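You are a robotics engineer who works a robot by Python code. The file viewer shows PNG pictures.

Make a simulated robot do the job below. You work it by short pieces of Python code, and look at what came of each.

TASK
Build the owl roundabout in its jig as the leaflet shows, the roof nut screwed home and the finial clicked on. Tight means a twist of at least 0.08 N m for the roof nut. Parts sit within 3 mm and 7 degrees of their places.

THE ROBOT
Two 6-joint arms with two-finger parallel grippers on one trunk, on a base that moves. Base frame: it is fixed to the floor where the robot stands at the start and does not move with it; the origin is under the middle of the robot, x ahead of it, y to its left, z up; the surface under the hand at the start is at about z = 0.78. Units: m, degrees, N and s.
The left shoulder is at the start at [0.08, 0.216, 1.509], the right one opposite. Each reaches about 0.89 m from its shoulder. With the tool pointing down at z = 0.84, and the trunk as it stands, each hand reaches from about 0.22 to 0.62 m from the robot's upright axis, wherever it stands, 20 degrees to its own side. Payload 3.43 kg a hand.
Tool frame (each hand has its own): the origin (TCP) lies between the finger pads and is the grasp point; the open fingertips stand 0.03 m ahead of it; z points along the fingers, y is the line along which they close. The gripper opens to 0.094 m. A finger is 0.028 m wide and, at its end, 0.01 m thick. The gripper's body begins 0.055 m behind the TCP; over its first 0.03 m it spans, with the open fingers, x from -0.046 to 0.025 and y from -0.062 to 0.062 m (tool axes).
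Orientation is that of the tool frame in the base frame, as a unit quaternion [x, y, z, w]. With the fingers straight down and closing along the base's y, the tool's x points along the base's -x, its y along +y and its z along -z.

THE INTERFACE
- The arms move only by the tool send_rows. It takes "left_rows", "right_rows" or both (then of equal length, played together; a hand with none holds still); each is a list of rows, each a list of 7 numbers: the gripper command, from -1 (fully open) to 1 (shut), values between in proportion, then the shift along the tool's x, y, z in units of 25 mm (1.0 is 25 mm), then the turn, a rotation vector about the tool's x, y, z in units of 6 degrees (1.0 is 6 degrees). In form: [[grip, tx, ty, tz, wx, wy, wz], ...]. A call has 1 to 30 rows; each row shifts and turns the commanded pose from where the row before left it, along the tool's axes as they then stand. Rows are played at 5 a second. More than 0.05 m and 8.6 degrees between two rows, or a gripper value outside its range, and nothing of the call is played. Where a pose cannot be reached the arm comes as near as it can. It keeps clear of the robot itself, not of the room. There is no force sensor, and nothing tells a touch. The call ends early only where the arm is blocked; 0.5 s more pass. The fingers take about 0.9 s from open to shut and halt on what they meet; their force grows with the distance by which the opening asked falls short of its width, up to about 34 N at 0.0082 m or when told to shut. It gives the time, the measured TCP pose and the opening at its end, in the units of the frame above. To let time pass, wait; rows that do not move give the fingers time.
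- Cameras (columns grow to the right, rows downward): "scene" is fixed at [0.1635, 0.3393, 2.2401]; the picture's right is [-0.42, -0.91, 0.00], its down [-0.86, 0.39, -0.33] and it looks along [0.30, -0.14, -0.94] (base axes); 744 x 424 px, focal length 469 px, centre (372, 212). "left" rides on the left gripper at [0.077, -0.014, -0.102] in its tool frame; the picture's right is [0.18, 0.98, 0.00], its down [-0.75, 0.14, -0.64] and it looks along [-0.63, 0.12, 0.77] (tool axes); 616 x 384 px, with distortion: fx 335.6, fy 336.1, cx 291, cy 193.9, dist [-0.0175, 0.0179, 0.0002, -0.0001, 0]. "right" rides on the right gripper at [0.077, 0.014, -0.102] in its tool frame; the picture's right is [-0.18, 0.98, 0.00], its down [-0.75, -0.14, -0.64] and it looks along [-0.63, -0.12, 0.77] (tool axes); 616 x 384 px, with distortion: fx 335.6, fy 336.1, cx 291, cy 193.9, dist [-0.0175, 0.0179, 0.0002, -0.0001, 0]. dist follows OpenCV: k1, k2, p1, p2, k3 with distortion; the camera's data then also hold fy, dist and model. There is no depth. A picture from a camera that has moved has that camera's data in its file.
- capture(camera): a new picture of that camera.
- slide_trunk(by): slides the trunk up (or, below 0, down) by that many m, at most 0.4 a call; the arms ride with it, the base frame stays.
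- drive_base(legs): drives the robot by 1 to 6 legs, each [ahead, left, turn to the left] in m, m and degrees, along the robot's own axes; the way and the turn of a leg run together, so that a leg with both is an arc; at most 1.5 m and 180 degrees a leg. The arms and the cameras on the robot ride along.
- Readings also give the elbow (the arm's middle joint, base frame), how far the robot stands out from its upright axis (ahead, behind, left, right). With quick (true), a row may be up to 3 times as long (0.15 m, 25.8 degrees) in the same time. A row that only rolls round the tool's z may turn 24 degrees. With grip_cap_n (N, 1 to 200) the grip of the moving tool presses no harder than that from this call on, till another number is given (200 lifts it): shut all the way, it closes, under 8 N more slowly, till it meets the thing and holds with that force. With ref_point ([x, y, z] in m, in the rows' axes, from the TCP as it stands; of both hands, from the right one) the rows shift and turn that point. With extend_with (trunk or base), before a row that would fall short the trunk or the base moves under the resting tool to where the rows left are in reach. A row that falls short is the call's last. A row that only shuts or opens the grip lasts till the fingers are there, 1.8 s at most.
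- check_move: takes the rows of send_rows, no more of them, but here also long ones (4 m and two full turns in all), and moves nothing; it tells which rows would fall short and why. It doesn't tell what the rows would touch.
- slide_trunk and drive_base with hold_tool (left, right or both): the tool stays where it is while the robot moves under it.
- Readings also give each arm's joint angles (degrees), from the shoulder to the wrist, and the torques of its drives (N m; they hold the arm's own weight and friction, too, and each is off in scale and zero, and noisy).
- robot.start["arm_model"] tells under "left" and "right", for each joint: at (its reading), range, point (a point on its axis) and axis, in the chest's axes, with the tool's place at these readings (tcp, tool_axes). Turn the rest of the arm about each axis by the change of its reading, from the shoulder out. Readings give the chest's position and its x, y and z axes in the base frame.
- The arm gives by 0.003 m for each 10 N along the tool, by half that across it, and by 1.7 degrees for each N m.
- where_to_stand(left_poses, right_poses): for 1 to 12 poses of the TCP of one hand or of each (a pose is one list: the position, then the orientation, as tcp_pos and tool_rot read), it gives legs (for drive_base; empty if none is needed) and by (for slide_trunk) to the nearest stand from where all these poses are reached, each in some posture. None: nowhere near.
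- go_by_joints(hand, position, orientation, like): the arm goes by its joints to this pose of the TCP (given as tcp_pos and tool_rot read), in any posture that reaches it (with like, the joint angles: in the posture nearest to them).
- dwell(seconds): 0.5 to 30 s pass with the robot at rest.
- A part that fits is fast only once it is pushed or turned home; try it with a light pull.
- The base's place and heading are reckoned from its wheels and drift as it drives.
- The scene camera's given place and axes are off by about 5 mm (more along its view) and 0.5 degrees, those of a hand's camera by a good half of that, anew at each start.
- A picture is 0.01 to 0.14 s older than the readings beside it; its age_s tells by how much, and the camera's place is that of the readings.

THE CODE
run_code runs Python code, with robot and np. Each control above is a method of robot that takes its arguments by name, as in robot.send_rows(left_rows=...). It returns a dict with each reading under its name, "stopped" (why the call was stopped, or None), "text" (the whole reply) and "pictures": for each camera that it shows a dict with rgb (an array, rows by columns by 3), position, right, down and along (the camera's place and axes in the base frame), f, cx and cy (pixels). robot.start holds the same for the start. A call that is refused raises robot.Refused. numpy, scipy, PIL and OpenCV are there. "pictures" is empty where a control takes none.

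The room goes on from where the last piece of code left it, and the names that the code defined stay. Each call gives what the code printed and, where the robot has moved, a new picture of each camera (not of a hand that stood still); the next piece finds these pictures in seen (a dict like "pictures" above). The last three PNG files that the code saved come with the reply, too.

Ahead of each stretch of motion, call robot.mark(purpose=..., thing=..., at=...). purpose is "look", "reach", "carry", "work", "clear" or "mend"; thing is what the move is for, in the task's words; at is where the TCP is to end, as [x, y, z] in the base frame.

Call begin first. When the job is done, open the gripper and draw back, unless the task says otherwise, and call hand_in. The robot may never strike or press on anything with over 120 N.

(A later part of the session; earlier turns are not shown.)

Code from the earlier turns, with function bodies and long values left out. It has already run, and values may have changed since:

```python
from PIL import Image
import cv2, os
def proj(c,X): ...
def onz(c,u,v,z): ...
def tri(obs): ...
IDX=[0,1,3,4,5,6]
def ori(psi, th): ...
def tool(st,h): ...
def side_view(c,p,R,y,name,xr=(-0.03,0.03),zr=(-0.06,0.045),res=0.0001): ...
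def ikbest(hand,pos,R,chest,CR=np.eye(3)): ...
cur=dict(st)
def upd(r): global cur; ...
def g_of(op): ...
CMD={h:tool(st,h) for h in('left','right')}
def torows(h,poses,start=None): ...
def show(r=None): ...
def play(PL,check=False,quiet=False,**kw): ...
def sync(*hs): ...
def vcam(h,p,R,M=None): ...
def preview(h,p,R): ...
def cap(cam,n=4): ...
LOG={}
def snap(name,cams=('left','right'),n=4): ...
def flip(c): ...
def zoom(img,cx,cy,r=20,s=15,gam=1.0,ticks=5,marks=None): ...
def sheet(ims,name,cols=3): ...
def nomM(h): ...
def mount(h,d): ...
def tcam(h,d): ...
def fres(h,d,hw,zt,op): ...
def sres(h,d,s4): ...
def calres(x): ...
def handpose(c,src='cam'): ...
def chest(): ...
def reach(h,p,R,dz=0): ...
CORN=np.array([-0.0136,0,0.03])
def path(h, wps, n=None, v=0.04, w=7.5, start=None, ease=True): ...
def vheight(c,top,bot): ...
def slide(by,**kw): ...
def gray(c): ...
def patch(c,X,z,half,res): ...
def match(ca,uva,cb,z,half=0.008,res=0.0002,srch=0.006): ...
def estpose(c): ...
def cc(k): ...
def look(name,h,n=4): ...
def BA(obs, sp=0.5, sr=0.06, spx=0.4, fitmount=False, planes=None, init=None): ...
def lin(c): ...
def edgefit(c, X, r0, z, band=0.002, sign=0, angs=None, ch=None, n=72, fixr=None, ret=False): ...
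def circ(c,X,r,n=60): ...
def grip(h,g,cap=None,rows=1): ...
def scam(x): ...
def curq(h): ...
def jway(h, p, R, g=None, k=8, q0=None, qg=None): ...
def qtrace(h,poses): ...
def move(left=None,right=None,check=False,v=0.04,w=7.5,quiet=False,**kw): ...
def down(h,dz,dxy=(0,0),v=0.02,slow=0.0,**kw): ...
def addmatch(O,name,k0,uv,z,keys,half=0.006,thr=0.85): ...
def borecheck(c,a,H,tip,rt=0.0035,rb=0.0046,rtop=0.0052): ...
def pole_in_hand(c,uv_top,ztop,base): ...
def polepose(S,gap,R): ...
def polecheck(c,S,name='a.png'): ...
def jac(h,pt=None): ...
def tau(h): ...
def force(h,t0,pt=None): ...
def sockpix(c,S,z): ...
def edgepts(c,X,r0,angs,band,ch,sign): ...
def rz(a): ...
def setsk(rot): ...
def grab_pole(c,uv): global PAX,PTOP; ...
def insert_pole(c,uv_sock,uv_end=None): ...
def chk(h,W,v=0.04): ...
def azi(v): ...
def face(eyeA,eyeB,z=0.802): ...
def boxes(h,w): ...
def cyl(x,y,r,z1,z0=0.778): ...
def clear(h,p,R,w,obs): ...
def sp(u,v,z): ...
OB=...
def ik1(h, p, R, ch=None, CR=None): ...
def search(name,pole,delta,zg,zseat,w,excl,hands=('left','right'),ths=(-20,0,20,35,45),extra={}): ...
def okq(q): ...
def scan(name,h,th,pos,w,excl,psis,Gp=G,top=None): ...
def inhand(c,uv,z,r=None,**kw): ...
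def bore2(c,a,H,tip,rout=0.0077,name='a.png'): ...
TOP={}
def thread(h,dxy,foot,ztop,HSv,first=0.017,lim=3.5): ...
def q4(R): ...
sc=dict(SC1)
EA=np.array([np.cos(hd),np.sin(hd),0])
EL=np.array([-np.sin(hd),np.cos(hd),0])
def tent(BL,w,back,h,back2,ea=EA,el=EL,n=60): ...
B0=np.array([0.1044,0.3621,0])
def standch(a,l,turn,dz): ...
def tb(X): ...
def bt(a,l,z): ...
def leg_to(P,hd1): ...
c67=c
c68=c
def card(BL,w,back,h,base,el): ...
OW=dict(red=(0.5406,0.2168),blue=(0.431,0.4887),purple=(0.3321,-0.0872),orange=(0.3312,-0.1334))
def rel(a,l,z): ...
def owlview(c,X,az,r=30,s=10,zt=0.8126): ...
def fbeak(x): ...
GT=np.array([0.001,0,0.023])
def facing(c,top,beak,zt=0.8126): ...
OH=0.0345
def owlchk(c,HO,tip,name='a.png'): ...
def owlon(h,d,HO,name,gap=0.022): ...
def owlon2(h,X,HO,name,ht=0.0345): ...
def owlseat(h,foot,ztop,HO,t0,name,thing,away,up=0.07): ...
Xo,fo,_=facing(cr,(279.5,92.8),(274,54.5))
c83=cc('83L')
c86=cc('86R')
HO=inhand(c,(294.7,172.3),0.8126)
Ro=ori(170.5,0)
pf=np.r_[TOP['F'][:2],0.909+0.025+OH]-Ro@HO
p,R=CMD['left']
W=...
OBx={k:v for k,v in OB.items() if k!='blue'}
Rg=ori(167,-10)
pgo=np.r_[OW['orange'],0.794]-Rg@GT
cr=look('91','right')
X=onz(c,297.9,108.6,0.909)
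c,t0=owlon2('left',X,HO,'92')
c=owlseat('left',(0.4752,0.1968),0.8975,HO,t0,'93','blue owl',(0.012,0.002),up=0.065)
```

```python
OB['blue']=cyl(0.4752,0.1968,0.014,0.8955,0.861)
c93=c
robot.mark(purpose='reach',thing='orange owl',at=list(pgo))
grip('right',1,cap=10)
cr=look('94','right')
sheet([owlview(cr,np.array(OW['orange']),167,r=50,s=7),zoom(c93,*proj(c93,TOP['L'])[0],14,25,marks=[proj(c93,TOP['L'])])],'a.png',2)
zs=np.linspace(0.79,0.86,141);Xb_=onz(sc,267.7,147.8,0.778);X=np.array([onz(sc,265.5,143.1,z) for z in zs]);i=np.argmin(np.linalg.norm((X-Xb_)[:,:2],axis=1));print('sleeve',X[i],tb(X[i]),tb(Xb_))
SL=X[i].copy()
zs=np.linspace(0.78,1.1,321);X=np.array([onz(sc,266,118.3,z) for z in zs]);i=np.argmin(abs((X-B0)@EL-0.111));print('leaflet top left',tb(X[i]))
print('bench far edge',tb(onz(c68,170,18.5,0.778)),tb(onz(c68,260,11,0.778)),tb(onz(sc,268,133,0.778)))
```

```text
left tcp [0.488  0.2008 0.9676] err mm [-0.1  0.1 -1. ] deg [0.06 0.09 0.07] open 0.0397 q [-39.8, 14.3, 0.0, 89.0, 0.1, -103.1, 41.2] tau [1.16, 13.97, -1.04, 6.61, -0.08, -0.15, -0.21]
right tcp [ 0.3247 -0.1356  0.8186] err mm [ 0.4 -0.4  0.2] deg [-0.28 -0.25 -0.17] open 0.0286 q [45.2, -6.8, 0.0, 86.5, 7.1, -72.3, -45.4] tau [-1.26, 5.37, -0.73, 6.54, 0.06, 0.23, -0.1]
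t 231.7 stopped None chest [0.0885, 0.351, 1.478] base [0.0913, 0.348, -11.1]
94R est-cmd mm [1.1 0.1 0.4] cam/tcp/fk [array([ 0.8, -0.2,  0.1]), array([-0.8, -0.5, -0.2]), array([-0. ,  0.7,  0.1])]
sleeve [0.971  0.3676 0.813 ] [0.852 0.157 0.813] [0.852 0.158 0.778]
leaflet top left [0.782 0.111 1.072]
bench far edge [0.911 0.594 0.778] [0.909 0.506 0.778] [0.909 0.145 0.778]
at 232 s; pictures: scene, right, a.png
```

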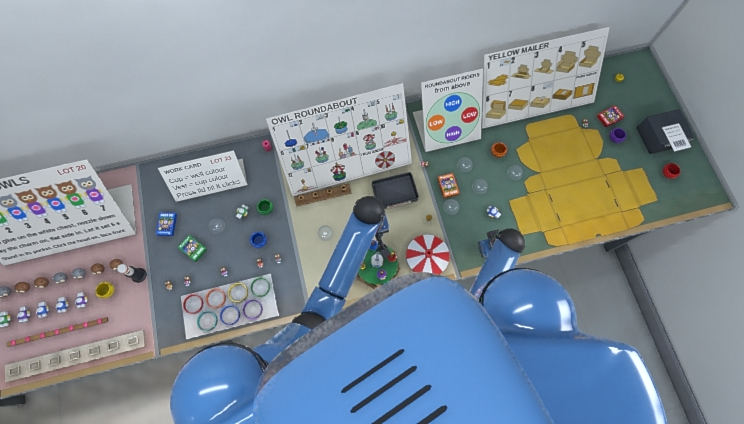

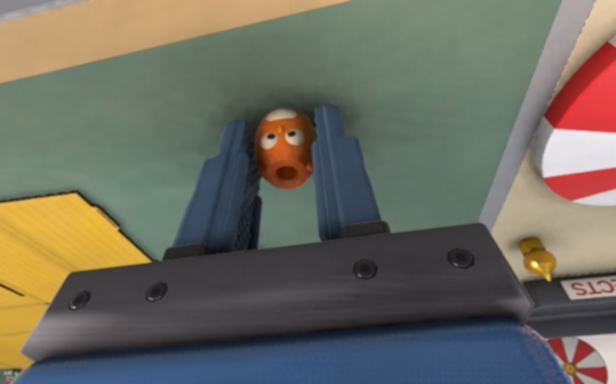

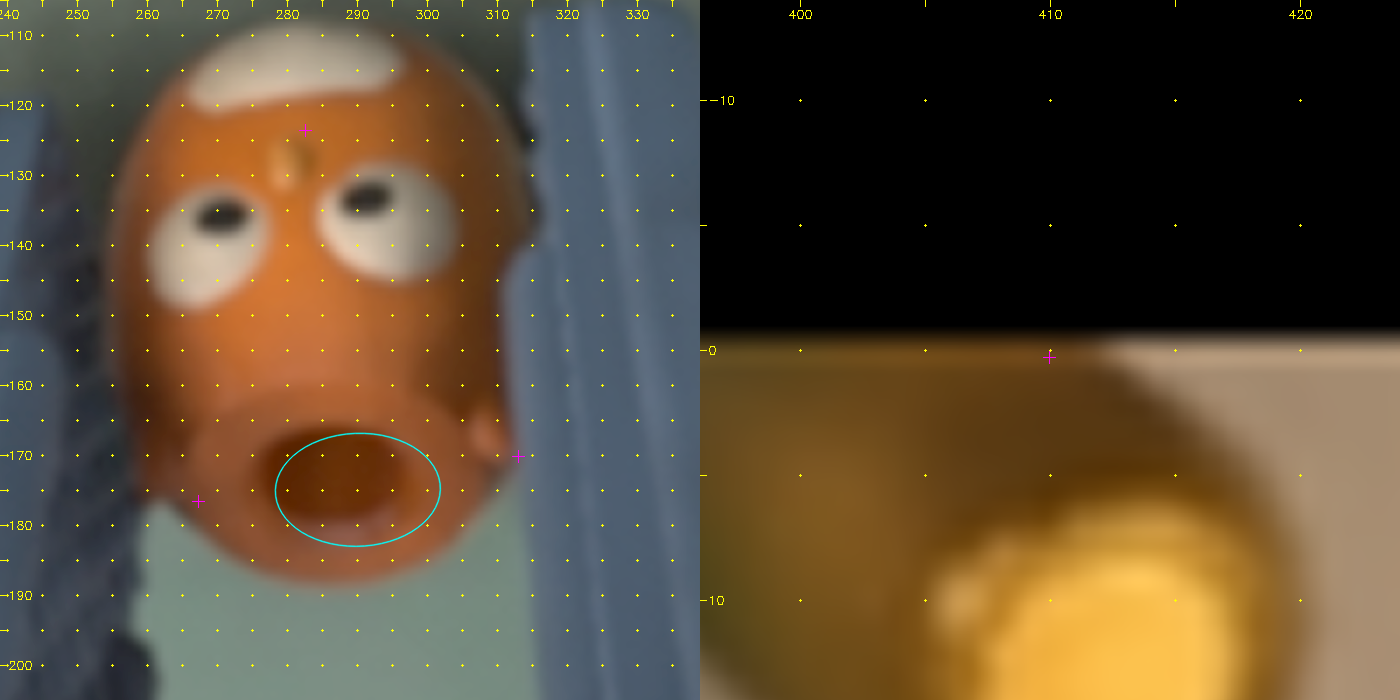

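```python
print(facing(cr,(286.7,174.5),(280.5,128.5)))
HOr=inhand(cr,(286.7,174.5),0.8126)
TOP['L']=onz(c93,412.7,13,0.909);print(TOP['L'])
def card2(BL,w,back,h,base,el,n=120):
    P=[]
    for s in np.r_[np.linspace(0,0.05,14),np.linspace(0.055,w,20)]:
        for t in np.linspace(0,1,n):
            P.append(BL+el*s+EA*back*t+[0,0,h*t]);P.append(BL+el*s+EA*base*t+[0,0,0.003])
    return np.array(P)
OB3={'card':card2(bt(0.733,0.249,0.778),0.24,0.071,0.124,0.10,EL,50),'leaf':card2(bt(0.653,0.112,0.778),0.2,0.135,0.294,0.2,-EL),
'wall':np.array([bt(0.91,l,z) for l in np.linspace(0,0.35,50) for z in np.linspace(0.78,1.1,40)]),'cup':cyl(*onz(sc,265,207,0.80)[:2],0.027,0.822)}
print(tb(onz(sc,265,207,0.80)))
SL=bt(0.849,0.157,0.82)
for th in(35,45,55,65):
    for ps in(-15,-25,-30,-35,-40,-50,-60):
        R=ori(ps,th);H=CORN+R.T@np.array([0,0,0.016]);p=SL-R@H
        qs=[ik1('left',p,R,*standch(*st)) for st in((-0.012,-0.02,0,-0.25),(0,0,-30,-0.15),(0,0.05,-40,-0.12))]
        print(th,ps,[clear('left',p,R,0.034,{k:v})[0] for k,v in OB3.items()],[None if q is None else q[IDX].round().astype(int).tolist() for q in qs])
```

```text
(array([ 0.3286, -0.1357,  0.8126]), np.float64(165.33139511172232), array([0.1, 1. ]))
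in hand [-0.0021  0.0001  0.0067]
[0.4404 0.2504 0.909 ]
[0.631 0.205 0.8  ]
35 -15 [24, 6, 35, 77] [None, [33, 33, 61, 5, -60, 172], None]
35 -25 [10, 21, 31, 77] [None, [35, 34, 59, 13, -61, 158], [44, 30, 62, 12, -58, 159]]
35 -30 [4, 28, 29, 77] [None, [36, 35, 58, 16, -62, 151], [45, 31, 60, 16, -59, 152]]
35 -35 [0, 30, 26, 77] [None, [37, 36, 56, 20, -63, 144], [46, 32, 59, 19, -61, 145]]
35 -40 [2, 31, 24, 77] [None, [38, 38, 53, 23, -64, 138], [47, 33, 56, 22, -62, 138]]
35 -50 [0, 33, 20, 77] [None, [40, 42, 46, 28, -66, 125], [48, 36, 51, 28, -64, 125]]
35 -60 [0, 35, 17, 77] [None, [41, 47, 36, 33, -67, 111], [50, 41, 42, 32, -67, 112]]
45 -15 [23, 6, 38, 63] [None, [33, 27, 67, 7, -50, 170], [42, 23, 68, 6, -47, 172]]
45 -25 [8, 24, 34, 63] [[1, 53, 39, 14, -48, 160], [36, 28, 65, 18, -52, 153], [45, 24, 67, 18, -49, 154]]
45 -30 [0, 29, 33, 63] [[2, 54, 36, 20, -49, 151], [38, 29, 64, 24, -54, 146], [46, 25, 65, 23, -50, 146]]
45 -35 [0, 30, 31, 63] [[3, 57, 31, 26, -49, 142], [39, 31, 61, 28, -55, 138], [47, 26, 63, 28, -53, 138]]
45 -40 [0, 31, 30, 63] [None, [40, 32, 58, 32, -58, 131], [49, 28, 60, 32, -55, 131]]
45 -50 [0, 33, 28, 63] [None, [42, 37, 50, 39, -62, 118], [51, 32, 53, 39, -60, 117]]
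45 -60 [0, 35, 27, 63] [None, [44, 44, 38, 44, -65, 104], [52, 38, 43, 44, -64, 104]]
55 -15 [22, 6, 42, 48] [None, [34, 22, 70, 11, -38, 167], [42, 18, 70, 9, -34, 169]]
55 -25 [6, 25, 38, 48] [[2, 45, 48, 20, -41, 155], [38, 24, 67, 27, -41, 146], [46, 20, 68, 27, -38, 146]]
55 -30 [0, 29, 36, 48] [[3, 47, 45, 27, -42, 146], [39, 25, 65, 34, -44, 137], [48, 21, 66, 35, -41, 136]]
55 -35 [0, 30, 35, 48] [[4, 49, 41, 34, -44, 136], [41, 27, 63, 40, -47, 129], [49, 23, 64, 41, -44, 127]]
55 -40 [0, 31, 33, 48] [[6, 52, 35, 41, -46, 127], [42, 29, 59, 45, -51, 121], [51, 24, 61, 46, -48, 120]]
55 -50 [0, 32, 31, 48] [None, [44, 34, 50, 52, -57, 107], [53, 30, 52, 53, -55, 106]]
55 -60 [0, 35, 30, 48] [None, [46, 43, 34, 57, -63, 93], [55, 37, 39, 57, -61, 93]]
65 -15 [22, 6, 33, 33] [None, [34, 19, 69, 20, -24, 158], [42, 15, 68, 18, -19, 160]]
65 -25 [3, 28, 33, 33] [[2, 40, 51, 30, -31, 146], [39, 20, 66, 43, -31, 131], [47, 17, 66, 46, -27, 128]]
65 -30 [0, 29, 33, 33] [[4, 42, 48, 40, -34, 135], [40, 22, 64, 51, -35, 121], [49, 18, 63, 54, -32, 117]]
65 -35 [0, 30, 33, 33] [[5, 44, 44, 49, -37, 124], [42, 24, 60, 57, -40, 113], [51, 20, 61, 60, -37, 109]]
65 -40 [0, 30, 33, 32] [[7, 47, 38, 56, -40, 114], [44, 27, 56, 61, -45, 106], [52, 23, 57, 64, -42, 103]]
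65 -50 [0, 32, 33, 33] [None, [46, 33, 45, 67, -54, 94], [55, 29, 47, 69, -52, 91]]
65 -60 [0, 33, 32, 33] [None, None, None]
at 232 s; pictures: none, as the robot has not moved
```

```python
Rl=ori(81,-10)
pf=np.r_[TOP['L'][:2],0.909+0.018+OH]-Rl@HOr
p,R=CMD['right']
WR=[(p+[0.004,0.003,0.035],R,1,0.018),(np.array([0.385,-0.05,0.91]),ori(152,-10),1,0.03),(np.array([0.485,0.10,0.96]),ori(118,-10)),(np.array([0.505,0.215,0.965]),ori(92,-10)),(pf+[0.022,0.006,0.002],Rl,1,0.03),(pf,Rl,1,0.012)]
pw=rel(0.486,0.536,1.04);Rw=ori(cur['robot x, y, heading'][2]+20,40)
WL=jway('left',pw,Rw,g=g_of(0.035),k=6,qg=[50,10,0,90,10,-70,160])
WL=[(w[0]+np.array([0.02,0.02,0.015])*np.sin(np.pi*(i+1)/6),)+tuple(w[1:]) for i,w in enumerate(WL)]
OBx={k:v for k,v in OB.items() if k!='orange'}
n=max(len(path('right',WR,w=8.2)),len(path('left',WL,w=8.2)))
for a_,b_ in zip(path('right',WR,w=8.2,n=n),path('left',WL,w=8.2,n=n)): print(a_[0].round(3),clear('right',a_[0],a_[1],0.029,OBx),b_[0].round(3),clear('left',b_[0],b_[1],0.04,OBx))
move(left=WL,right=WR,w=8.2,check=True)
print(clear('right',pf-[0,0,0.083],Rl,0.04,{k:v for k,v in OBx.items() if k!='poleL'}))
```

```text
[ 0.326 -0.135  0.825] (83, 'body') [0.499 0.209 0.97 ] (31, 'poleF')
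[ 0.328 -0.134  0.838] (83, 'body') [0.52  0.227 0.973] (42, 'poleF')
[ 0.329 -0.132  0.85 ] (85, 'body') [0.542 0.244 0.976] (65, 'poleF')
[ 0.337 -0.121  0.861] (89, 'body') [0.563 0.261 0.979] (93, 'poleF')
[ 0.347 -0.106  0.872] (80, 'roof') [0.584 0.28  0.982] (121, 'blue')
[ 0.357 -0.091  0.882] (75, 'roof') [0.601 0.301 0.985] (144, 'dome1')
[ 0.368 -0.076  0.892] (75, 'roof') [0.619 0.322 0.988] (146, 'dome1')
[ 0.378 -0.061  0.903] (78, 'roof') [0.636 0.343 0.991] (150, 'dome1')
[ 0.39  -0.043  0.912] (68, 'roof') [0.653 0.364 0.995] (156, 'dome1')
[ 0.405 -0.021  0.92 ] (62, 'roof') [0.665 0.388 0.998] (165, 'dome1')
[0.42  0.002 0.927] (66, 'roof') [0.677 0.412 1.001] (161, 'bluecup')
[0.435 0.024 0.935] (71, 'roof') [0.689 0.436 1.004] (157, 'bluecup')
[0.45  0.047 0.942] (75, 'shaft') [0.701 0.46  1.007] (156, 'bluecup')
[0.465 0.07  0.95 ] (64, 'shaft') [0.707 0.485 1.01 ] (157, 'bluecup')
[0.48  0.092 0.957] (65, 'shaft') [0.712 0.511 1.012] (159, 'bluecup')
[0.488 0.117 0.961] (56, 'poleR') [0.717 0.536 1.015] (162, 'bluecup')
[0.492 0.142 0.962] (44, 'poleR') [0.722 0.562 1.018] (167, 'bluecup')
[0.497 0.167 0.963] (28, 'poleF') [0.722 0.588 1.02 ] (174, 'bluecup')
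[0.501 0.193 0.964] (22, 'poleF') [0.719 0.614 1.023] (184, 'bluecup')
[0.503 0.217 0.965] (27, 'poleF') [0.717 0.64  1.026] (195, 'bluecup')
[0.489 0.232 0.967] (25, 'shaft') [0.714 0.666 1.028] (209, 'bluecup')
[0.474 0.248 0.968] (26, 'shaft') [0.707 0.692 1.031] (224, 'bluecup')
[0.461 0.259 0.97 ] (30, 'poleL') [0.697 0.717 1.033] (241, 'bluecup')
[0.453 0.257 0.969] (29, 'poleL') [0.687 0.742 1.036] (269, 'table')
[0.445 0.255 0.968] (28, 'poleL') [0.676 0.768 1.039] (272, 'table')
[0.441 0.254 0.968] (29, 'poleL') [0.671 0.78  1.04 ] (275, 'table')
26 rows: every row is in reach
left [0.499 0.209 0.97 ] [ -38.   14.    0.   90.    0. -103.   43.] 0.0
left [0.52  0.227 0.973] [ -34.   14.    0.   91.    1. -102.   47.] 0.0
left [0.542 0.244 0.976] [ -30.   13.    0.   91.    2. -101.   52.] 0.0
left [0.563 0.261 0.979] [ -27.   13.    0.   92.    2. -100.   56.] 0.0
left [0.584 0.28  0.982] [-23.  14.   0.  92.   3. -99.  60.] 0.0
left [0.601 0.301 0.985] [-19.  13.   0.  93.   4. -98.  64.] 0.0
left [0.619 0.322 0.988] [-15.  13.   0.  93.   5. -97.  69.] 0.0
left [0.636 0.343 0.991] [-12.  13.   0.  94.   5. -96.  73.] 0.0
left [0.653 0.364 0.995] [ -9.  14.   0.  93.   6. -95.  77.] 0.0
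left [0.665 0.388 0.998] [ -5.  14.   0.  94.   7. -94.  82.] 0.0
left [0.677 0.412 1.001] [ -2.  13.   0.  95.   8. -93.  86.] 0.0
left [0.689 0.436 1.004] [  2.  14.   0.  95.   8. -91.  91.] 0.0
left [0.701 0.46  1.007] [  5.  14.   0.  94.   9. -90.  96.] 0.0
left [0.707 0.485 1.01 ] [  8.  13.   0.  95.  10. -89. 101.] 0.0
left [0.712 0.511 1.012] [ 11.  13.   0.  96.  10. -88. 105.] 0.0
left [0.717 0.536 1.015] [ 14.  13.   0.  96.  11. -86. 110.] 0.0
left [0.722 0.562 1.018] [ 17.  13.   0.  96.  11. -85. 115.] 0.0
left [0.722 0.588 1.02 ] [ 20.  12.   0.  97.  12. -84. 120.] 0.0
left [0.719 0.614 1.023] [ 24.  12.   0.  98.  13. -82. 125.] 0.0
left [0.717 0.64  1.026] [ 27.  11.   0.  98.  13. -81. 130.] 0.0
left [0.714 0.666 1.028] [ 30.  11.   0.  99.  13. -79. 135.] 0.0
left [0.707 0.692 1.031] [ 33.  10.   0. 100.  14. -78. 140.] 0.0
left [0.697 0.717 1.033] [ 36.   9.   0. 101.  15. -76. 144.] 0.0
left [0.687 0.742 1.036] [ 39.   8.   0. 102.  15. -75. 149.] 0.0
left [0.676 0.768 1.039] [ 42.   8.   0. 102.  16. -74. 154.] 0.0
left [0.671 0.78  1.04 ] [ 44.   7.   0. 102.  16. -73. 157.] 0.0
right [ 0.326 -0.135  0.825] [ 45.  -7.   0.  88.   7. -73. -45.] 0.0
right [ 0.328 -0.134  0.838] [ 45.  -8.   0.  91.   7. -76. -45.] 0.0
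right [ 0.329 -0.132  0.85 ] [ 44.  -8.   0.  93.   7. -78. -44.] 0.0
right [ 0.337 -0.121  0.861] [ 42.  -9.   0.  96.   6. -79. -39.] 0.0
right [ 0.347 -0.106  0.872] [ 38. -10.   0.  99.   5. -81. -32.] 0.0
right [ 0.357 -0.091  0.882] [ 34. -11.   0. 102.   4. -82. -25.] 0.0
right [ 0.368 -0.076  0.892] [ 30. -12.   0. 105.   3. -83. -18.] 0.0
right [ 0.378 -0.061  0.903] [ 26. -12.   0. 107.   2. -85. -11.] 0.0
right [ 0.39  -0.043  0.912] [ 21. -12.   0. 109.   1. -86.  -3.] 0.0
right [ 0.405 -0.021  0.92 ] [ 15. -12.   0. 110.  -1. -88.   8.] 0.0
right [0.42  0.002 0.927] [  9. -11.   0. 110.  -3. -90.  19.] 0.0
right [0.435 0.024 0.935] [  3. -10.   0. 110.  -5. -92.  30.] 0.0
right [0.45  0.047 0.942] [ -2.  -8.   0. 110.  -7. -94.  40.] 0.0
right [0.465 0.07  0.95 ] [ -7.  -5.   0. 109.  -8. -97.  49.] 0.0
right [0.48  0.092 0.957] [ -11.   -3.    0.  107.   -9. -100.   58.] 0.0
right [0.488 0.117 0.961] [ -15.   -1.    0.  106.  -10. -101.   68.] 0.0
right [0.492 0.142 0.962] [ -19.    1.    0.  104.  -10. -103.   77.] 0.0
right [0.497 0.167 0.963] [ -23.    3.    0.  102.  -10. -105.   87.] 0.0
right [0.501 0.193 0.964] [ -27.    5.    0.  100.  -10. -106.   96.] 0.0
right [0.503 0.217 0.965] [ -30.    7.    0.   97.  -10. -107.  105.] 0.0
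right [0.489 0.232 0.967] [ -33.    6.    0.   99.  -10. -109.  111.] 0.0
right [0.474 0.248 0.968] [ -35.    5.    0.  100.   -9. -110.  117.] 0.0
right [0.461 0.259 0.97 ] [ -38.    5.    0.  101.   -9. -112.  123.] 0.0
right [0.453 0.257 0.969] [ -38.    3.    0.  103.   -9. -112.  123.] 0.0
right [0.445 0.255 0.968] [ -38.    2.    0.  104.   -9. -112.  123.] 0.0
right [0.441 0.254 0.968] [ -38.    1.    0.  105.   -9. -112.  123.] 0.0
(10, 'shaft')
at 232 s; pictures: scene
```

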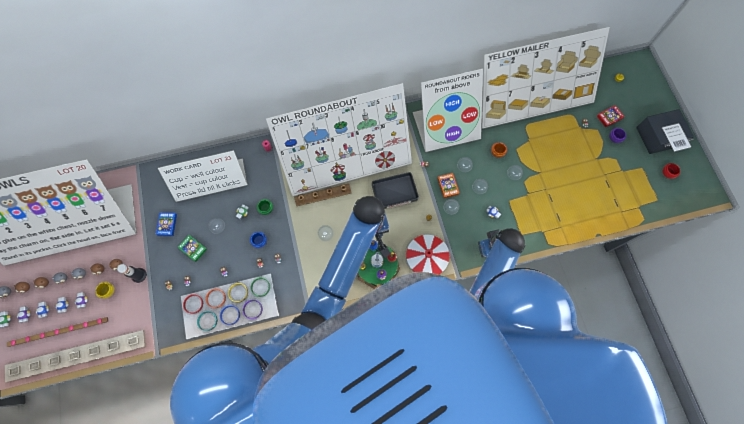

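```python
robot.mark(purpose='carry',thing='orange owl',at=list(np.r_[TOP['L'][:2],0.879]-Rl@HOr))
move(left=WL,right=WR,w=8.2,quiet=True)
cr=look('95','right')
a=owlchk(cr,HOr,TOP['L'])
```

```text
95R est-cmd mm [1.  0.2 0.7] cam/tcp/fk [array([ 1.5, -1. ,  0.8]), array([-1.3, -0.6, -1.2]), array([-0.2,  1.5,  0.4])]
owl top [0.4413 0.2505 0.9622] pole [0.4404 0.2504 0.909 ] axis at tip px [[284.5048  97.9859]] pole px [[282.8467  98.7575]]
at 238 s; pictures: scene, right, left, a.png
```

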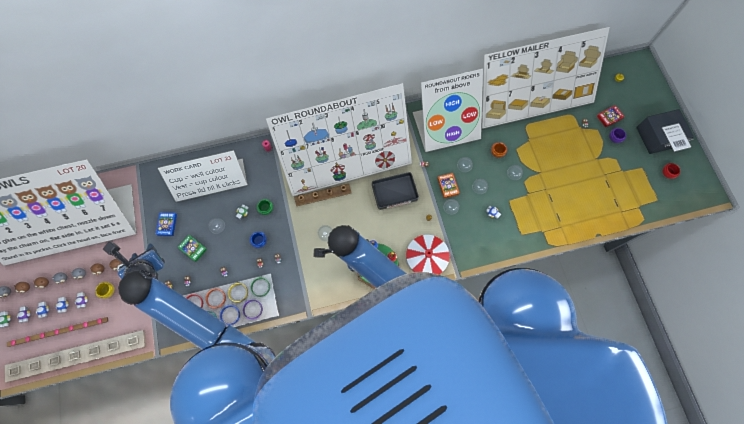

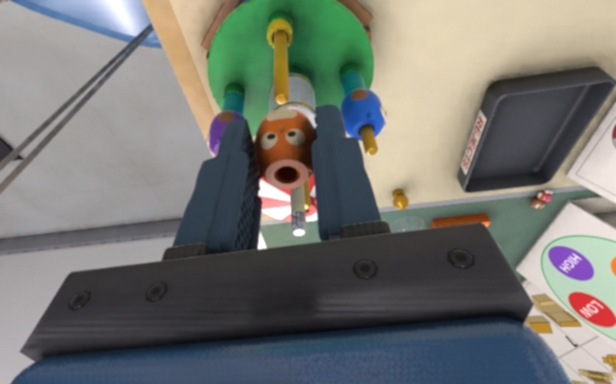

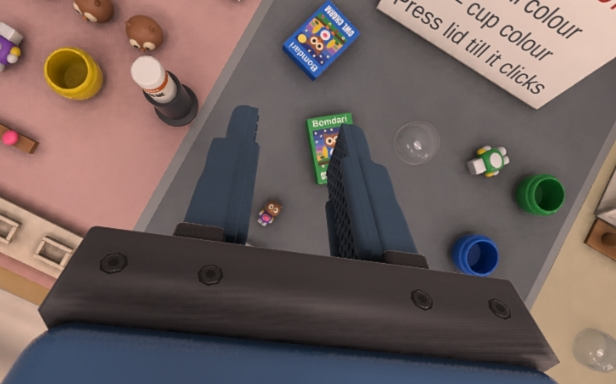

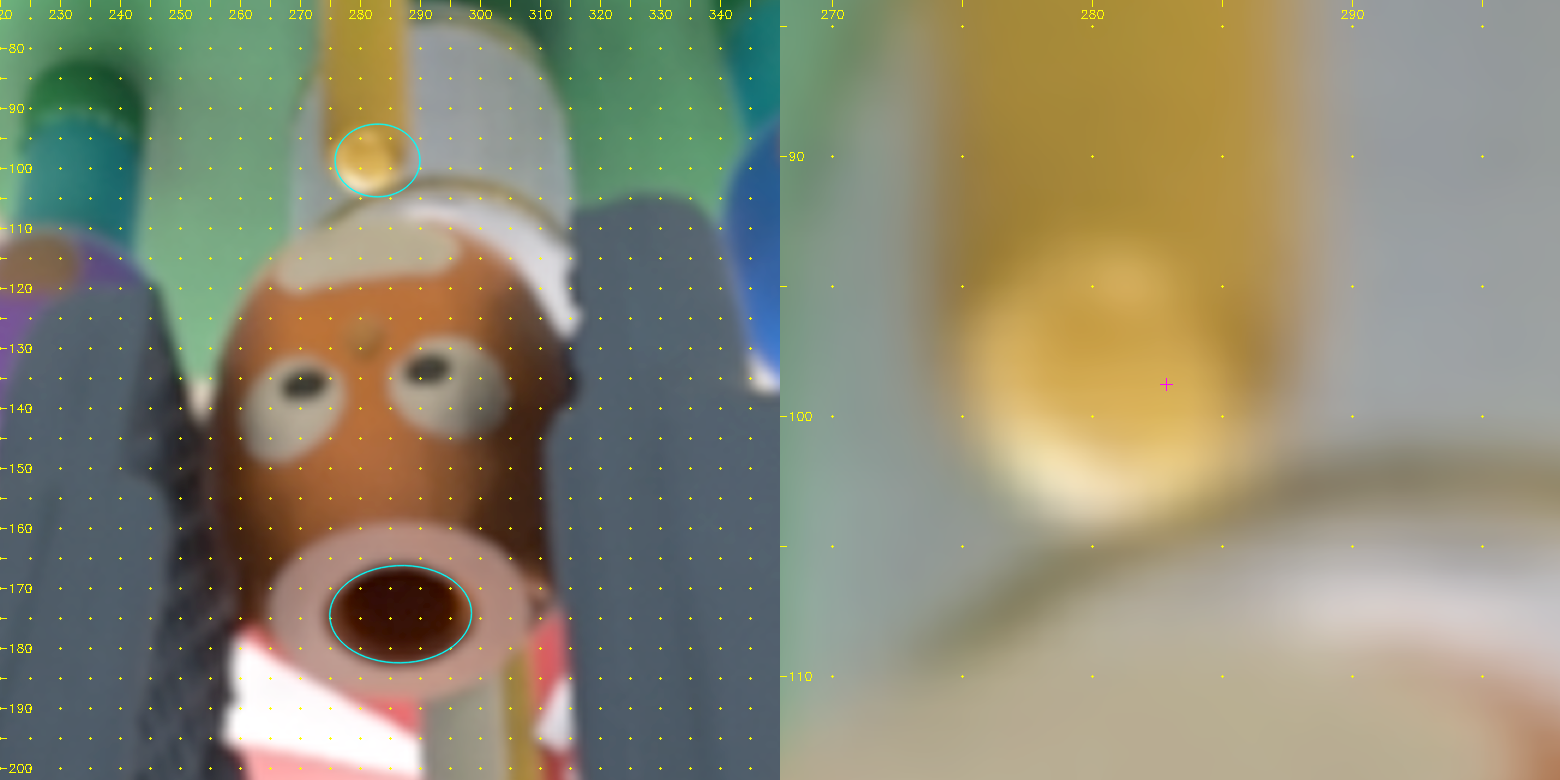

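```python
X=onz(cr,281.0,99.8,0.909);print(X)
cr,t0=owlon2('right',X,HOr,'96')
```

```text
[0.4393 0.2502 0.909 ]
96aR est-cmd mm [ 0.2 -0.4  0.2] cam/tcp/fk [array([ 0.6, -1. , -0.2]), array([-0.3,  0.3,  0.1]), array([-0.3,  0.7,  0.1])]
left over [-0.0002  0.0004]
96R est-cmd mm [0.8 1.1 1.1] cam/tcp/fk [array([ 0.4, -0.1, -0.2]), array([-0.6, -0.6, -0. ]), array([0.1, 0.7, 0.2])]
[0.4403 0.2509 0.9308] ('hand pushes with', array([ 0.3,  0.2, -1. ]), 'z only', np.float64(0.1))
at 240 s; pictures: scene, right, a.png
```

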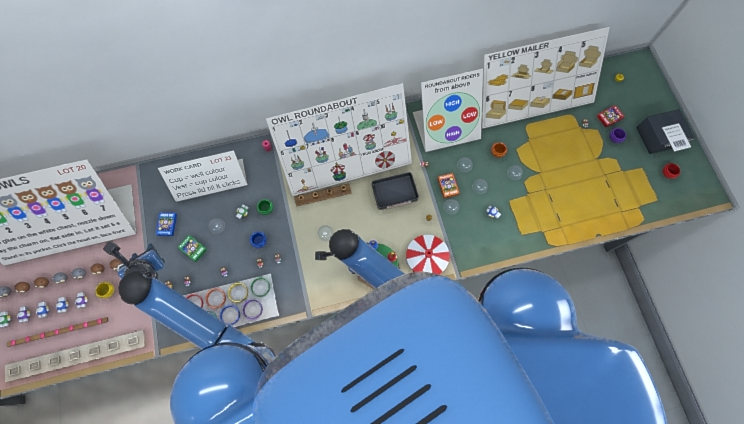

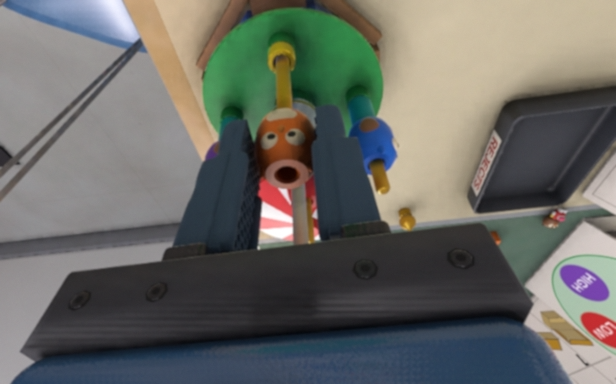

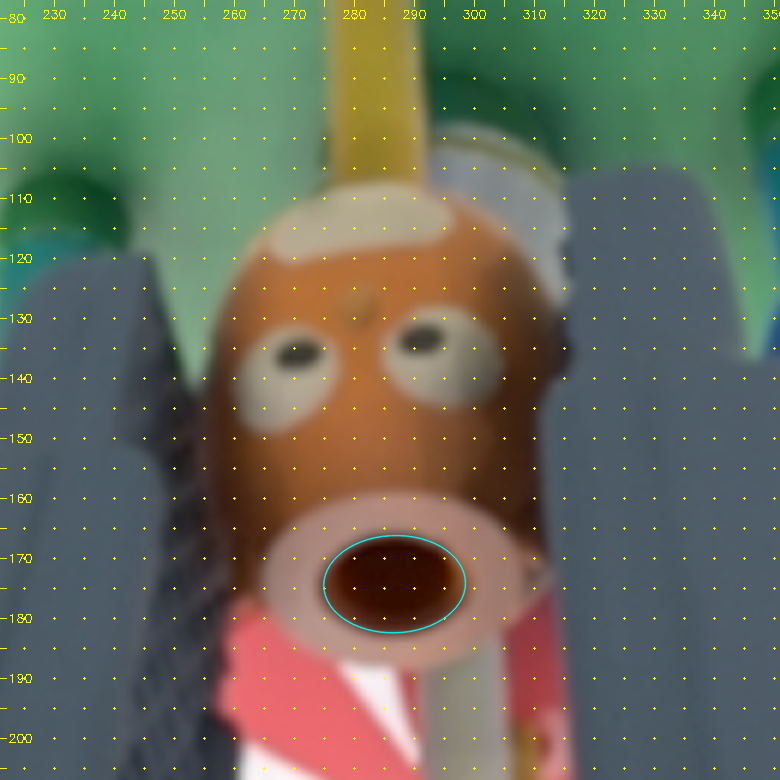

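```python
cr=owlseat('right',(0.4392,0.2503),0.879,HOr,t0,'97','orange owl',(0.002,0.008),up=0.075)
```

```text
97R est-cmd mm [-1.1 -1.4 -1.5] cam/tcp/fk [array([-0. , -0.6,  0.4]), array([ 0.1, -0.2, -0.3]), array([-0.1,  0.7, -0.1])]
[0.4381 0.2489 0.8774] ('hand pushes with', array([ 0.5,  0.2, -2.4]), 'z only', np.float64(-1.0))
left tcp [0.6702 0.7768 1.0408] err mm [-1.2 -3.6  0.8] deg [0.25 0.13 0.11] open 0.0353 q [43.5, 7.2, 0.0, 102.9, 15.3, -73.1, 157.0] tau [1.26, 12.47, -1.16, 6.97, 0.3, 0.85, -0.17]
right tcp [0.4384 0.2518 0.8829] err mm [-0.  -0.3 -0.8] deg [-0.58  0.2   0.04] open 0.0398 q [-38.4, 0.7, 0.0, 90.4, -8.1, -97.1, 125.7] tau [-1.27, 9.81, -0.32, 6.55, -0.19, -0.09, -0.1]
t 243.4 stopped None chest [0.0886, 0.3509, 1.478] base [0.0913, 0.348, -11.1]
97uR est-cmd mm [ 0.5  1.3 -0.3] cam/tcp/fk [array([-0.9, -0.7,  0.1]), array([ 0.8,  0.1, -0.2]), array([0.1, 0.6, 0.1])]
at 245 s; pictures: scene, right, b.png, a.png
```

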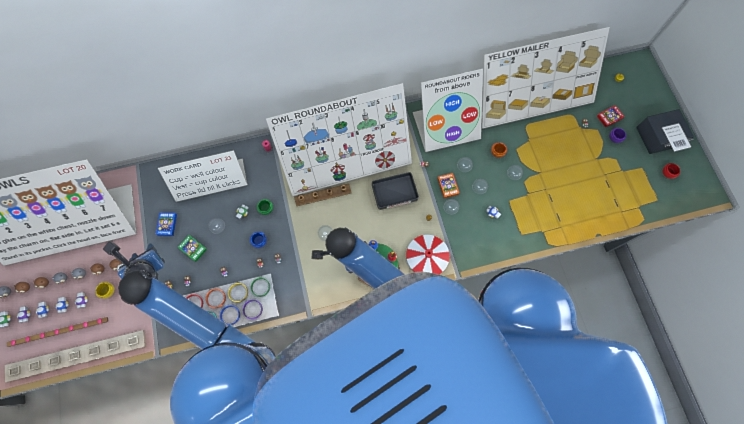

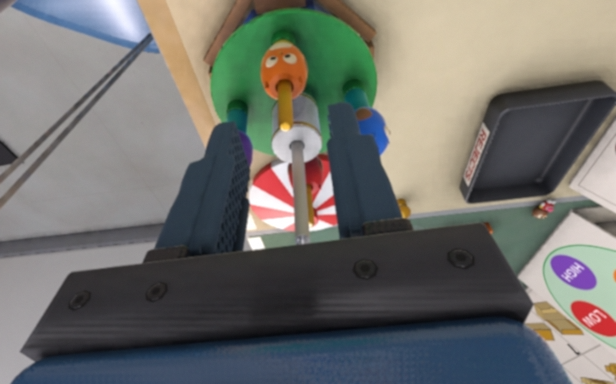

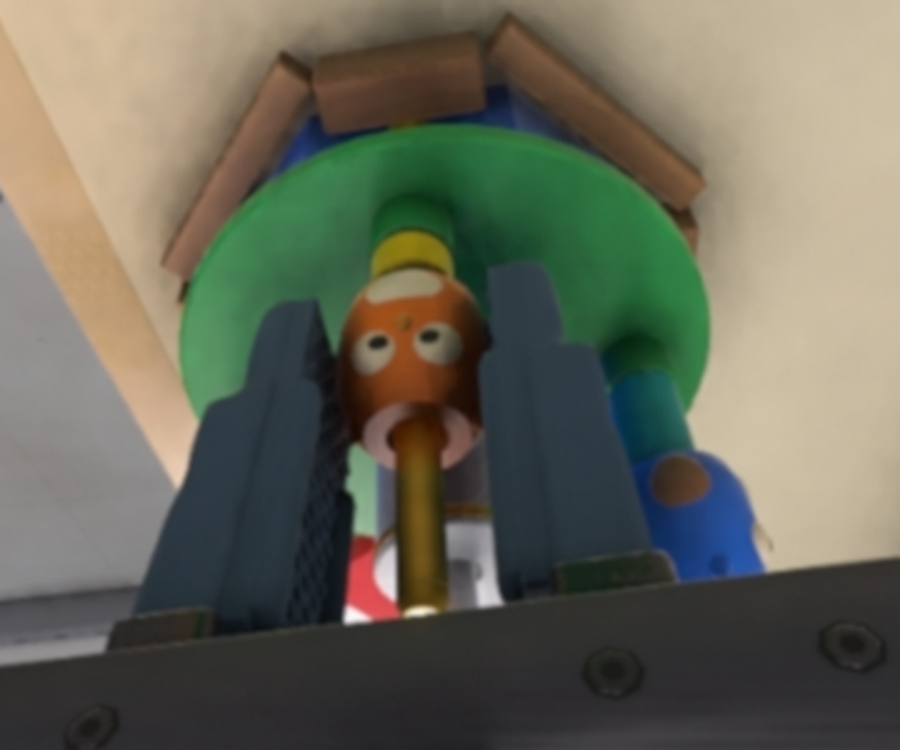

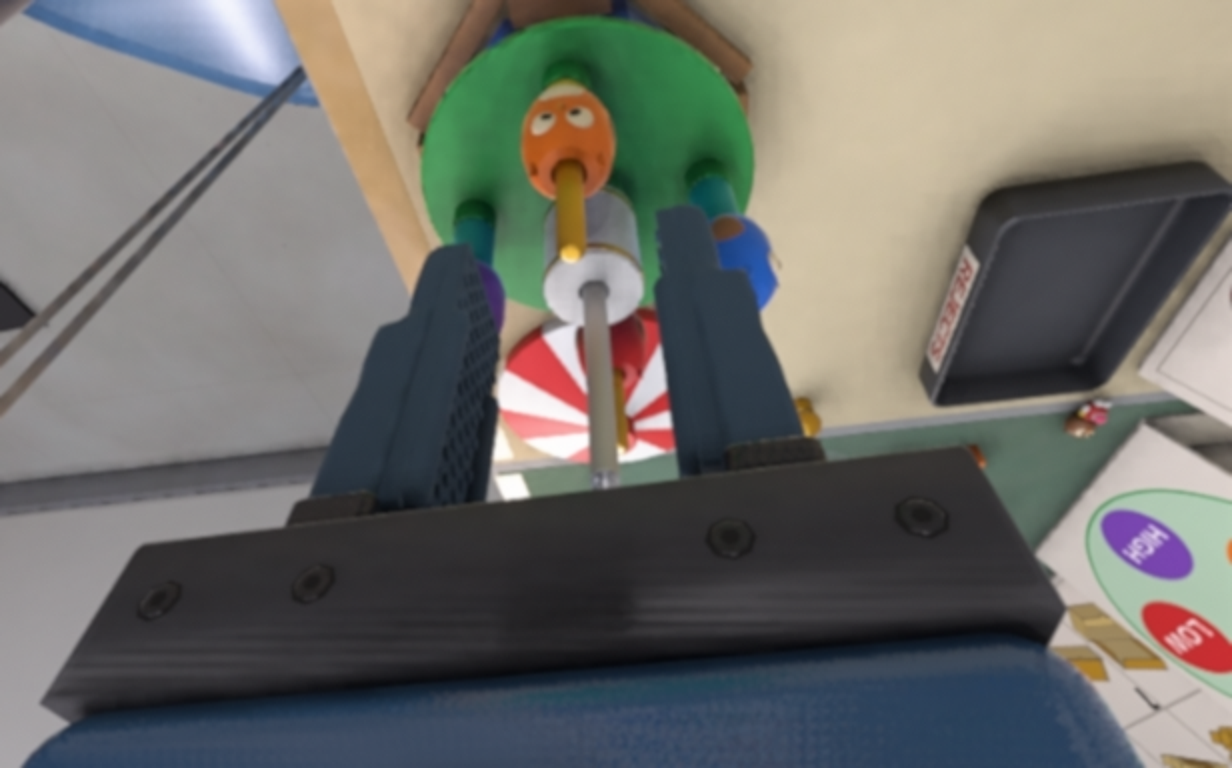

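```python
OB['orange']=cyl(0.4392,0.25,0.014,0.8765,0.842)
h0=cur['robot x, y, heading'][2]
WR=[(np.array([0.50,0.255,0.968]),ori(80,-3),g_of(0.042)),(np.array([0.525,0.16,0.985]),ori(70,15)),(rel(0.45,-0.26,1.05),ori(h0+66,42))]
print([clear('right',p,R,0.042,OB) for p,R,g in path('right',WR,w=8.2)])
robot.mark(purpose='clear',thing='orange owl',at=list(WR[-1][0]))
move(right=WR,w=8.2,quiet=True)
RS=ori(-21,40);HSl=CORN+RS.T@np.array([0,0,0.016]);pg=SL-RS@HSl
robot.mark(purpose='reach',thing='pink sleeve',at=list(pg))
r=upd(robot.drive_base(legs=[[0.0,0.0,-32.0]]));print(r['stopped']);sync();show()
c=look('98','left');cr=look('98','right')
Image.fromarray(c['rgb']).resize((1232,768),Image.BICUBIC).save('a.png')
print(tb(c['p']),proj(c,SL),proj(c,bt(0.653,0.11,0.778)),proj(c,bt(0.733,0.249,0.778)))
```

```text
[(22, 'poleL'), (33, 'poleL'), (36, 'shaft'), (38, 'poleF'), (55, 'poleF'), (78, 'poleF'), (100, 'shaft'), (125, 'poleR'), (153, 'poleR'), (167, 'poleR')]
None
left tcp [0.8087 0.4013 1.0405] err mm [0. 0. 0.] deg [0. 0. 0.] open 0.0353 q [43.5, 7.2, 0.0, 102.9, 15.2, -73.1, 157.0] tau [1.48, 12.24, -0.72, 6.77, 0.38, 0.88, -0.28]
right tcp [ 0.237  -0.1516  1.046 ] err mm [0. 0. 0.] deg [0. 0. 0.] open 0.0417 q [28.7, 2.4, 0.0, 109.0, 44.8, -108.8, 101.4] tau [-1.6, 9.96, -0.6, 7.01, 0.72, 0.19, 0.01]
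t 249.9 stopped None chest [0.0891, 0.3513, 1.478] base [0.0896, 0.3496, -43.2]
98L est-cmd mm [0.5 1.1 0.3] cam/tcp/fk [array([ 0.7, -0.1,  0.9]), array([-0.5, -1.1, -0.3]), array([-0.2,  1.2, -0.6])]
98R est-cmd mm [0.  0.  0.6] cam/tcp/fk [array([ 0. , -0.4,  0.4]), array([-0. , -0. , -0.6]), array([-0. ,  0.5,  0.2])]
[0.687 0.163 1.041] [[261.3989  29.6597]] [[313.2201 212.1685]] [[187.2059 152.2798]]
at 250 s; pictures: scene, right, left, a.png
```

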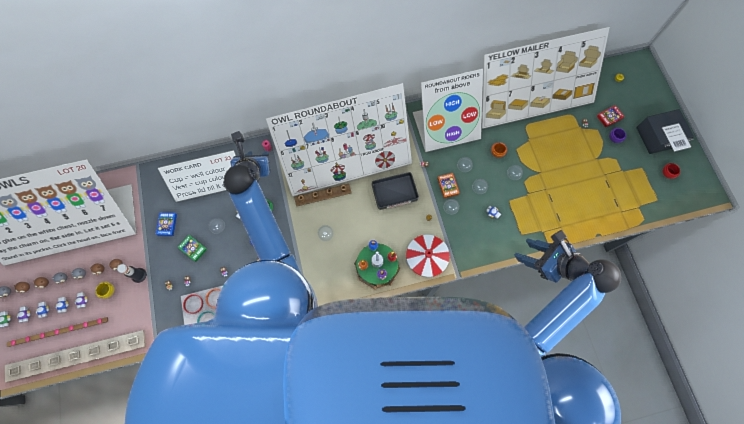

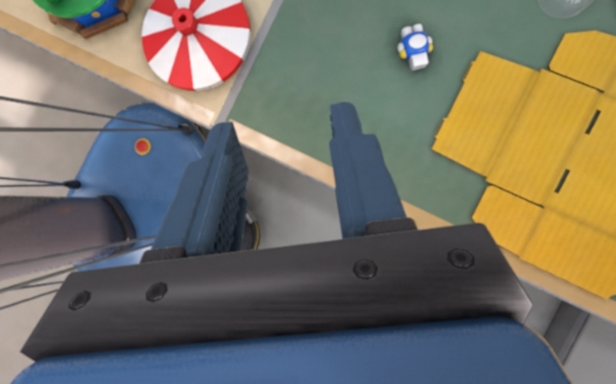

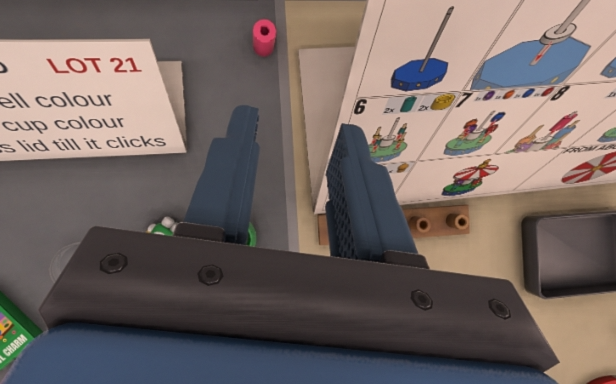

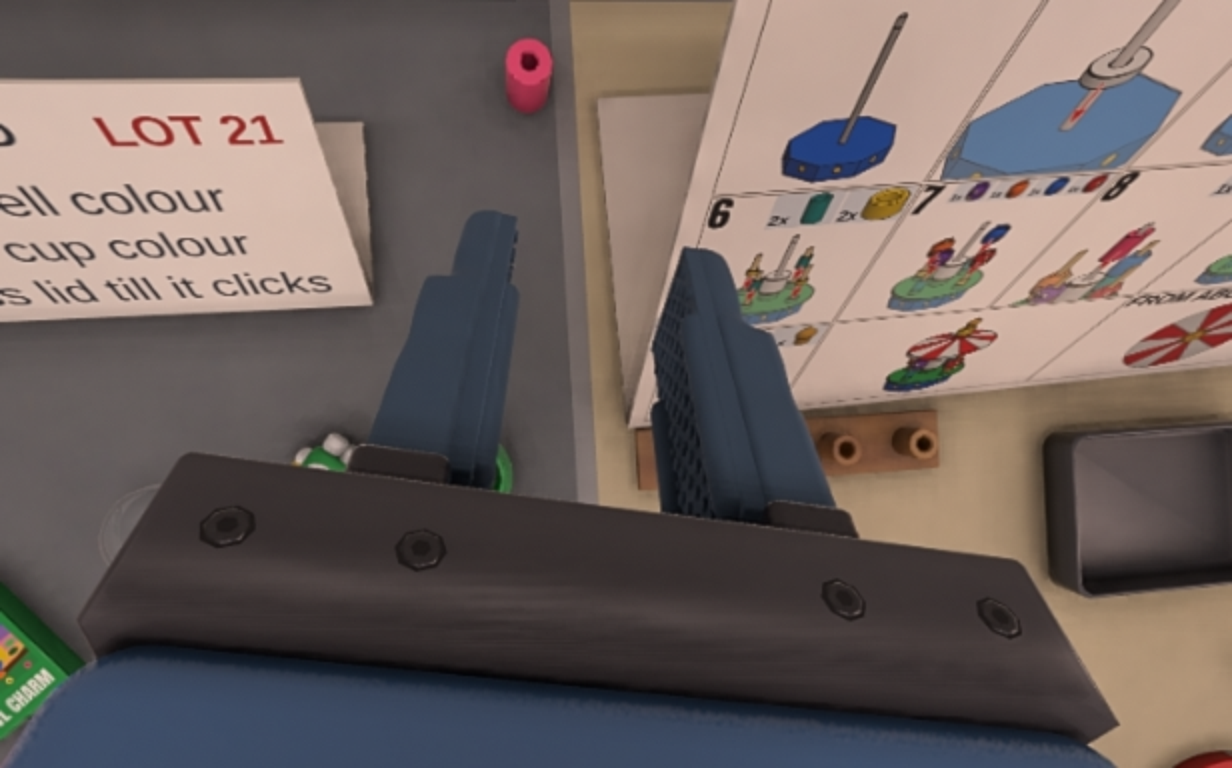

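```python
c98=c
sheet([zoom(c,264,37,26,16,gam=0.8)],'a.png',1)
print('leaf base',tb(onz(c,299,49.5,0.781)),tb(onz(c,314.5,213,0.779)))
print('card base',tb(onz(c,181.5,61,0.781)),tb(onz(c,186.5,152,0.779)))
def onplane(c,uv,P,n):
    X0,X1=onz(c,*uv,0.78),onz(c,*uv,0.9);t=((P-X0)@n)/((X1-X0)@n);return X0+t*(X1-X0)
print('card top corner',tb(onplane(c,(150,39.5),onz(c,186.5,152,0.779),EL)))
P=onz(c,314.5,213,0.779)
print('leaf edge',tb(onplane(c,(368.5,0),P,EL)),tb(onplane(c,(342,118),P,EL)))
print('from 67',tb(onplane(c67,(444,0),bt(0.653,0.110,0.778),EL)))
```

```text
leaf base [0.843 0.113 0.781] [0.652 0.109 0.779]
card base [0.835 0.246 0.781] [0.733 0.25  0.779]
card top corner [0.809 0.25  0.894]
leaf edge [0.783 0.109 0.992] [0.734 0.109 0.924]
from 67 [0.726 0.11  0.907]
at 250 s; pictures: a.png
```

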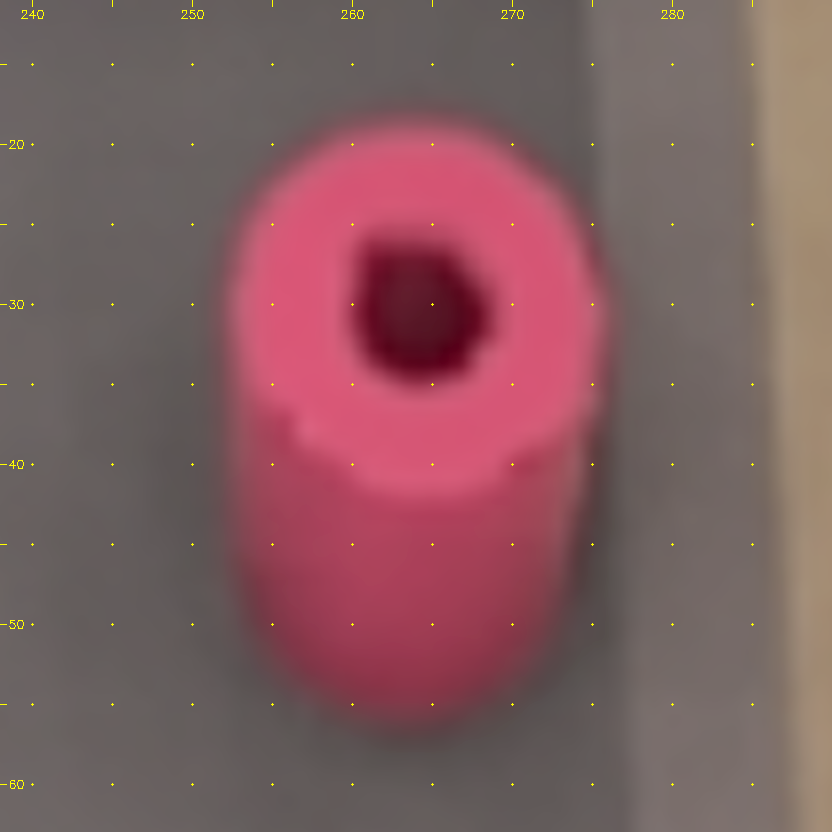

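```python
Xb_=onz(c,263.4,46.2,0.778);zs=np.linspace(0.79,0.86,281);X=np.array([onz(c,264.2,30.4,z) for z in zs]);i=np.argmin(np.linalg.norm((X-Xb_)[:,:2],axis=1));SL=X[i]
print(tb(SL),tb(Xb_),np.linalg.norm(onz(c,252.4,30.4,SL[2])-onz(c,276,30.4,SL[2])))
OB3['leaf']=card2(bt(0.652,0.112,0.778),0.2,0.17,0.28,0.19,-EL);OB3['card']=card2(bt(0.733,0.247,0.778),0.24,0.073,0.124,0.10,EL,50)
for ps in(-18,-20,-22,-24):
    RS=ori(ps,40);HSl=CORN+RS.T@np.array([0,0,0.015]);pg=SL-RS@HSl
    print(ps,[[clear('left',pg-s*RS[:,2],RS,0.036,{k:v})[0] for k,v in OB3.items()] for s in(0,0.03,0.06,0.1,0.14)])
RS=ori(-21,40);pg=SL-RS@(CORN+RS.T@np.array([0,0,0.015]))
for dz in(-0.12,-0.14,-0.16):
    ch,CR=chest();q=ik1('left',pg,RS,ch+[0,0,dz],CR);print(dz,None if q is None else q.round(),tb(CMD['left'][0]+[0,0,dz]),[clear('left',CMD['left'][0]+[0,0,dz],CMD['left'][1],0.036,{k:v})[0] for k,v in OB3.items()])
print(tb(pg),[tb(pg-s*RS[:,2]) for s in(0.06,0.1,0.14)])
```

```text
[0.85  0.154 0.817] [0.85  0.153 0.778] 0.024586140613722208
-18 [[20, 4, 35, 68], [24, 2, 54, 91], [40, 0, 73, 105], [54, 12, 98, 114], [64, 21, 124, 134]]
-20 [[17, 6, 34, 68], [22, 2, 53, 91], [38, 0, 72, 106], [52, 14, 97, 114], [61, 24, 122, 134]]
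-22 [[15, 9, 33, 68], [19, 5, 52, 91], [35, 0, 71, 106], [49, 15, 96, 114], [59, 27, 121, 134]]
-24 [[12, 11, 32, 68], [16, 8, 51, 91], [32, 0, 70, 106], [46, 17, 95, 114], [56, 30, 120, 134]]
-0.12 [ 39.  35.   0.  46.  16. -43. 155.] [0.687 0.163 0.921] [97, 24, 155, 80]
-0.14 [ 39.  33.   0.  52.  15. -47. 157.] [0.687 0.163 0.901] [90, 18, 135, 65]
-0.16 [ 39.  33.   0.  57.  14. -51. 158.] [0.687 0.163 0.881] [83, 18, 115, 50]
[0.841 0.156 0.834] [array([0.803, 0.163, 0.88 ]), array([0.778, 0.168, 0.91 ]), array([0.752, 0.173, 0.941])]
at 250 s; pictures: none, as the robot has not moved
```

```python
def toolpt(c,uv,axis,val):
    o=c['R'].T@(c['position']-c['p']);X=onz(c,*uv,0.5);d=c['R'].T@(X-c['position']);t=(val-o[axis])/d[axis];return (o+t*d).round(4)
for uv in((92,227),(512,280),(40,311),(557,362),(60,325),(545,375)):
    print(uv,toolpt(c,uv,0,0.025),toolpt(c,uv,2,-0.055),toolpt(c,uv,0,0.02))
s_=LOG['66S']['rgb'];r=robot.capture(camera='scene');im=r['pictures']['scene']['rgb']
Image.fromarray(np.hstack([cv2.resize(im[215:305,510:630],None,fx=7,fy=7,interpolation=cv2.INTER_CUBIC),cv2.resize(im[120:210,190:310],None,fx=7,fy=7,interpolation=cv2.INTER_CUBIC)])).save('a.png')
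```

```text
(92, 227) [ 0.025  -0.0456 -0.0557] [ 0.0242 -0.046  -0.055 ] [ 0.02   -0.0483 -0.0515]
(512, 280) [ 0.025   0.0458 -0.0553] [ 0.0247  0.0462 -0.055 ] [ 0.02    0.0515 -0.051 ]
(40, 311) [ 0.025  -0.0454 -0.0736] [-0.0113 -0.0651 -0.055 ] [ 0.02   -0.0481 -0.0711]
(557, 362) [ 0.025   0.0449 -0.0735] [-0.0109  0.0855 -0.055 ] [ 0.02    0.0505 -0.0709]
(60, 325) [ 0.025  -0.0415 -0.0755] [-0.0179 -0.0618 -0.055 ] [ 0.02   -0.0439 -0.0731]
(545, 375) [ 0.025   0.0407 -0.0762] [-0.0203  0.0884 -0.055 ] [ 0.02    0.0459 -0.0738]
at 250 s; pictures: a.png
```

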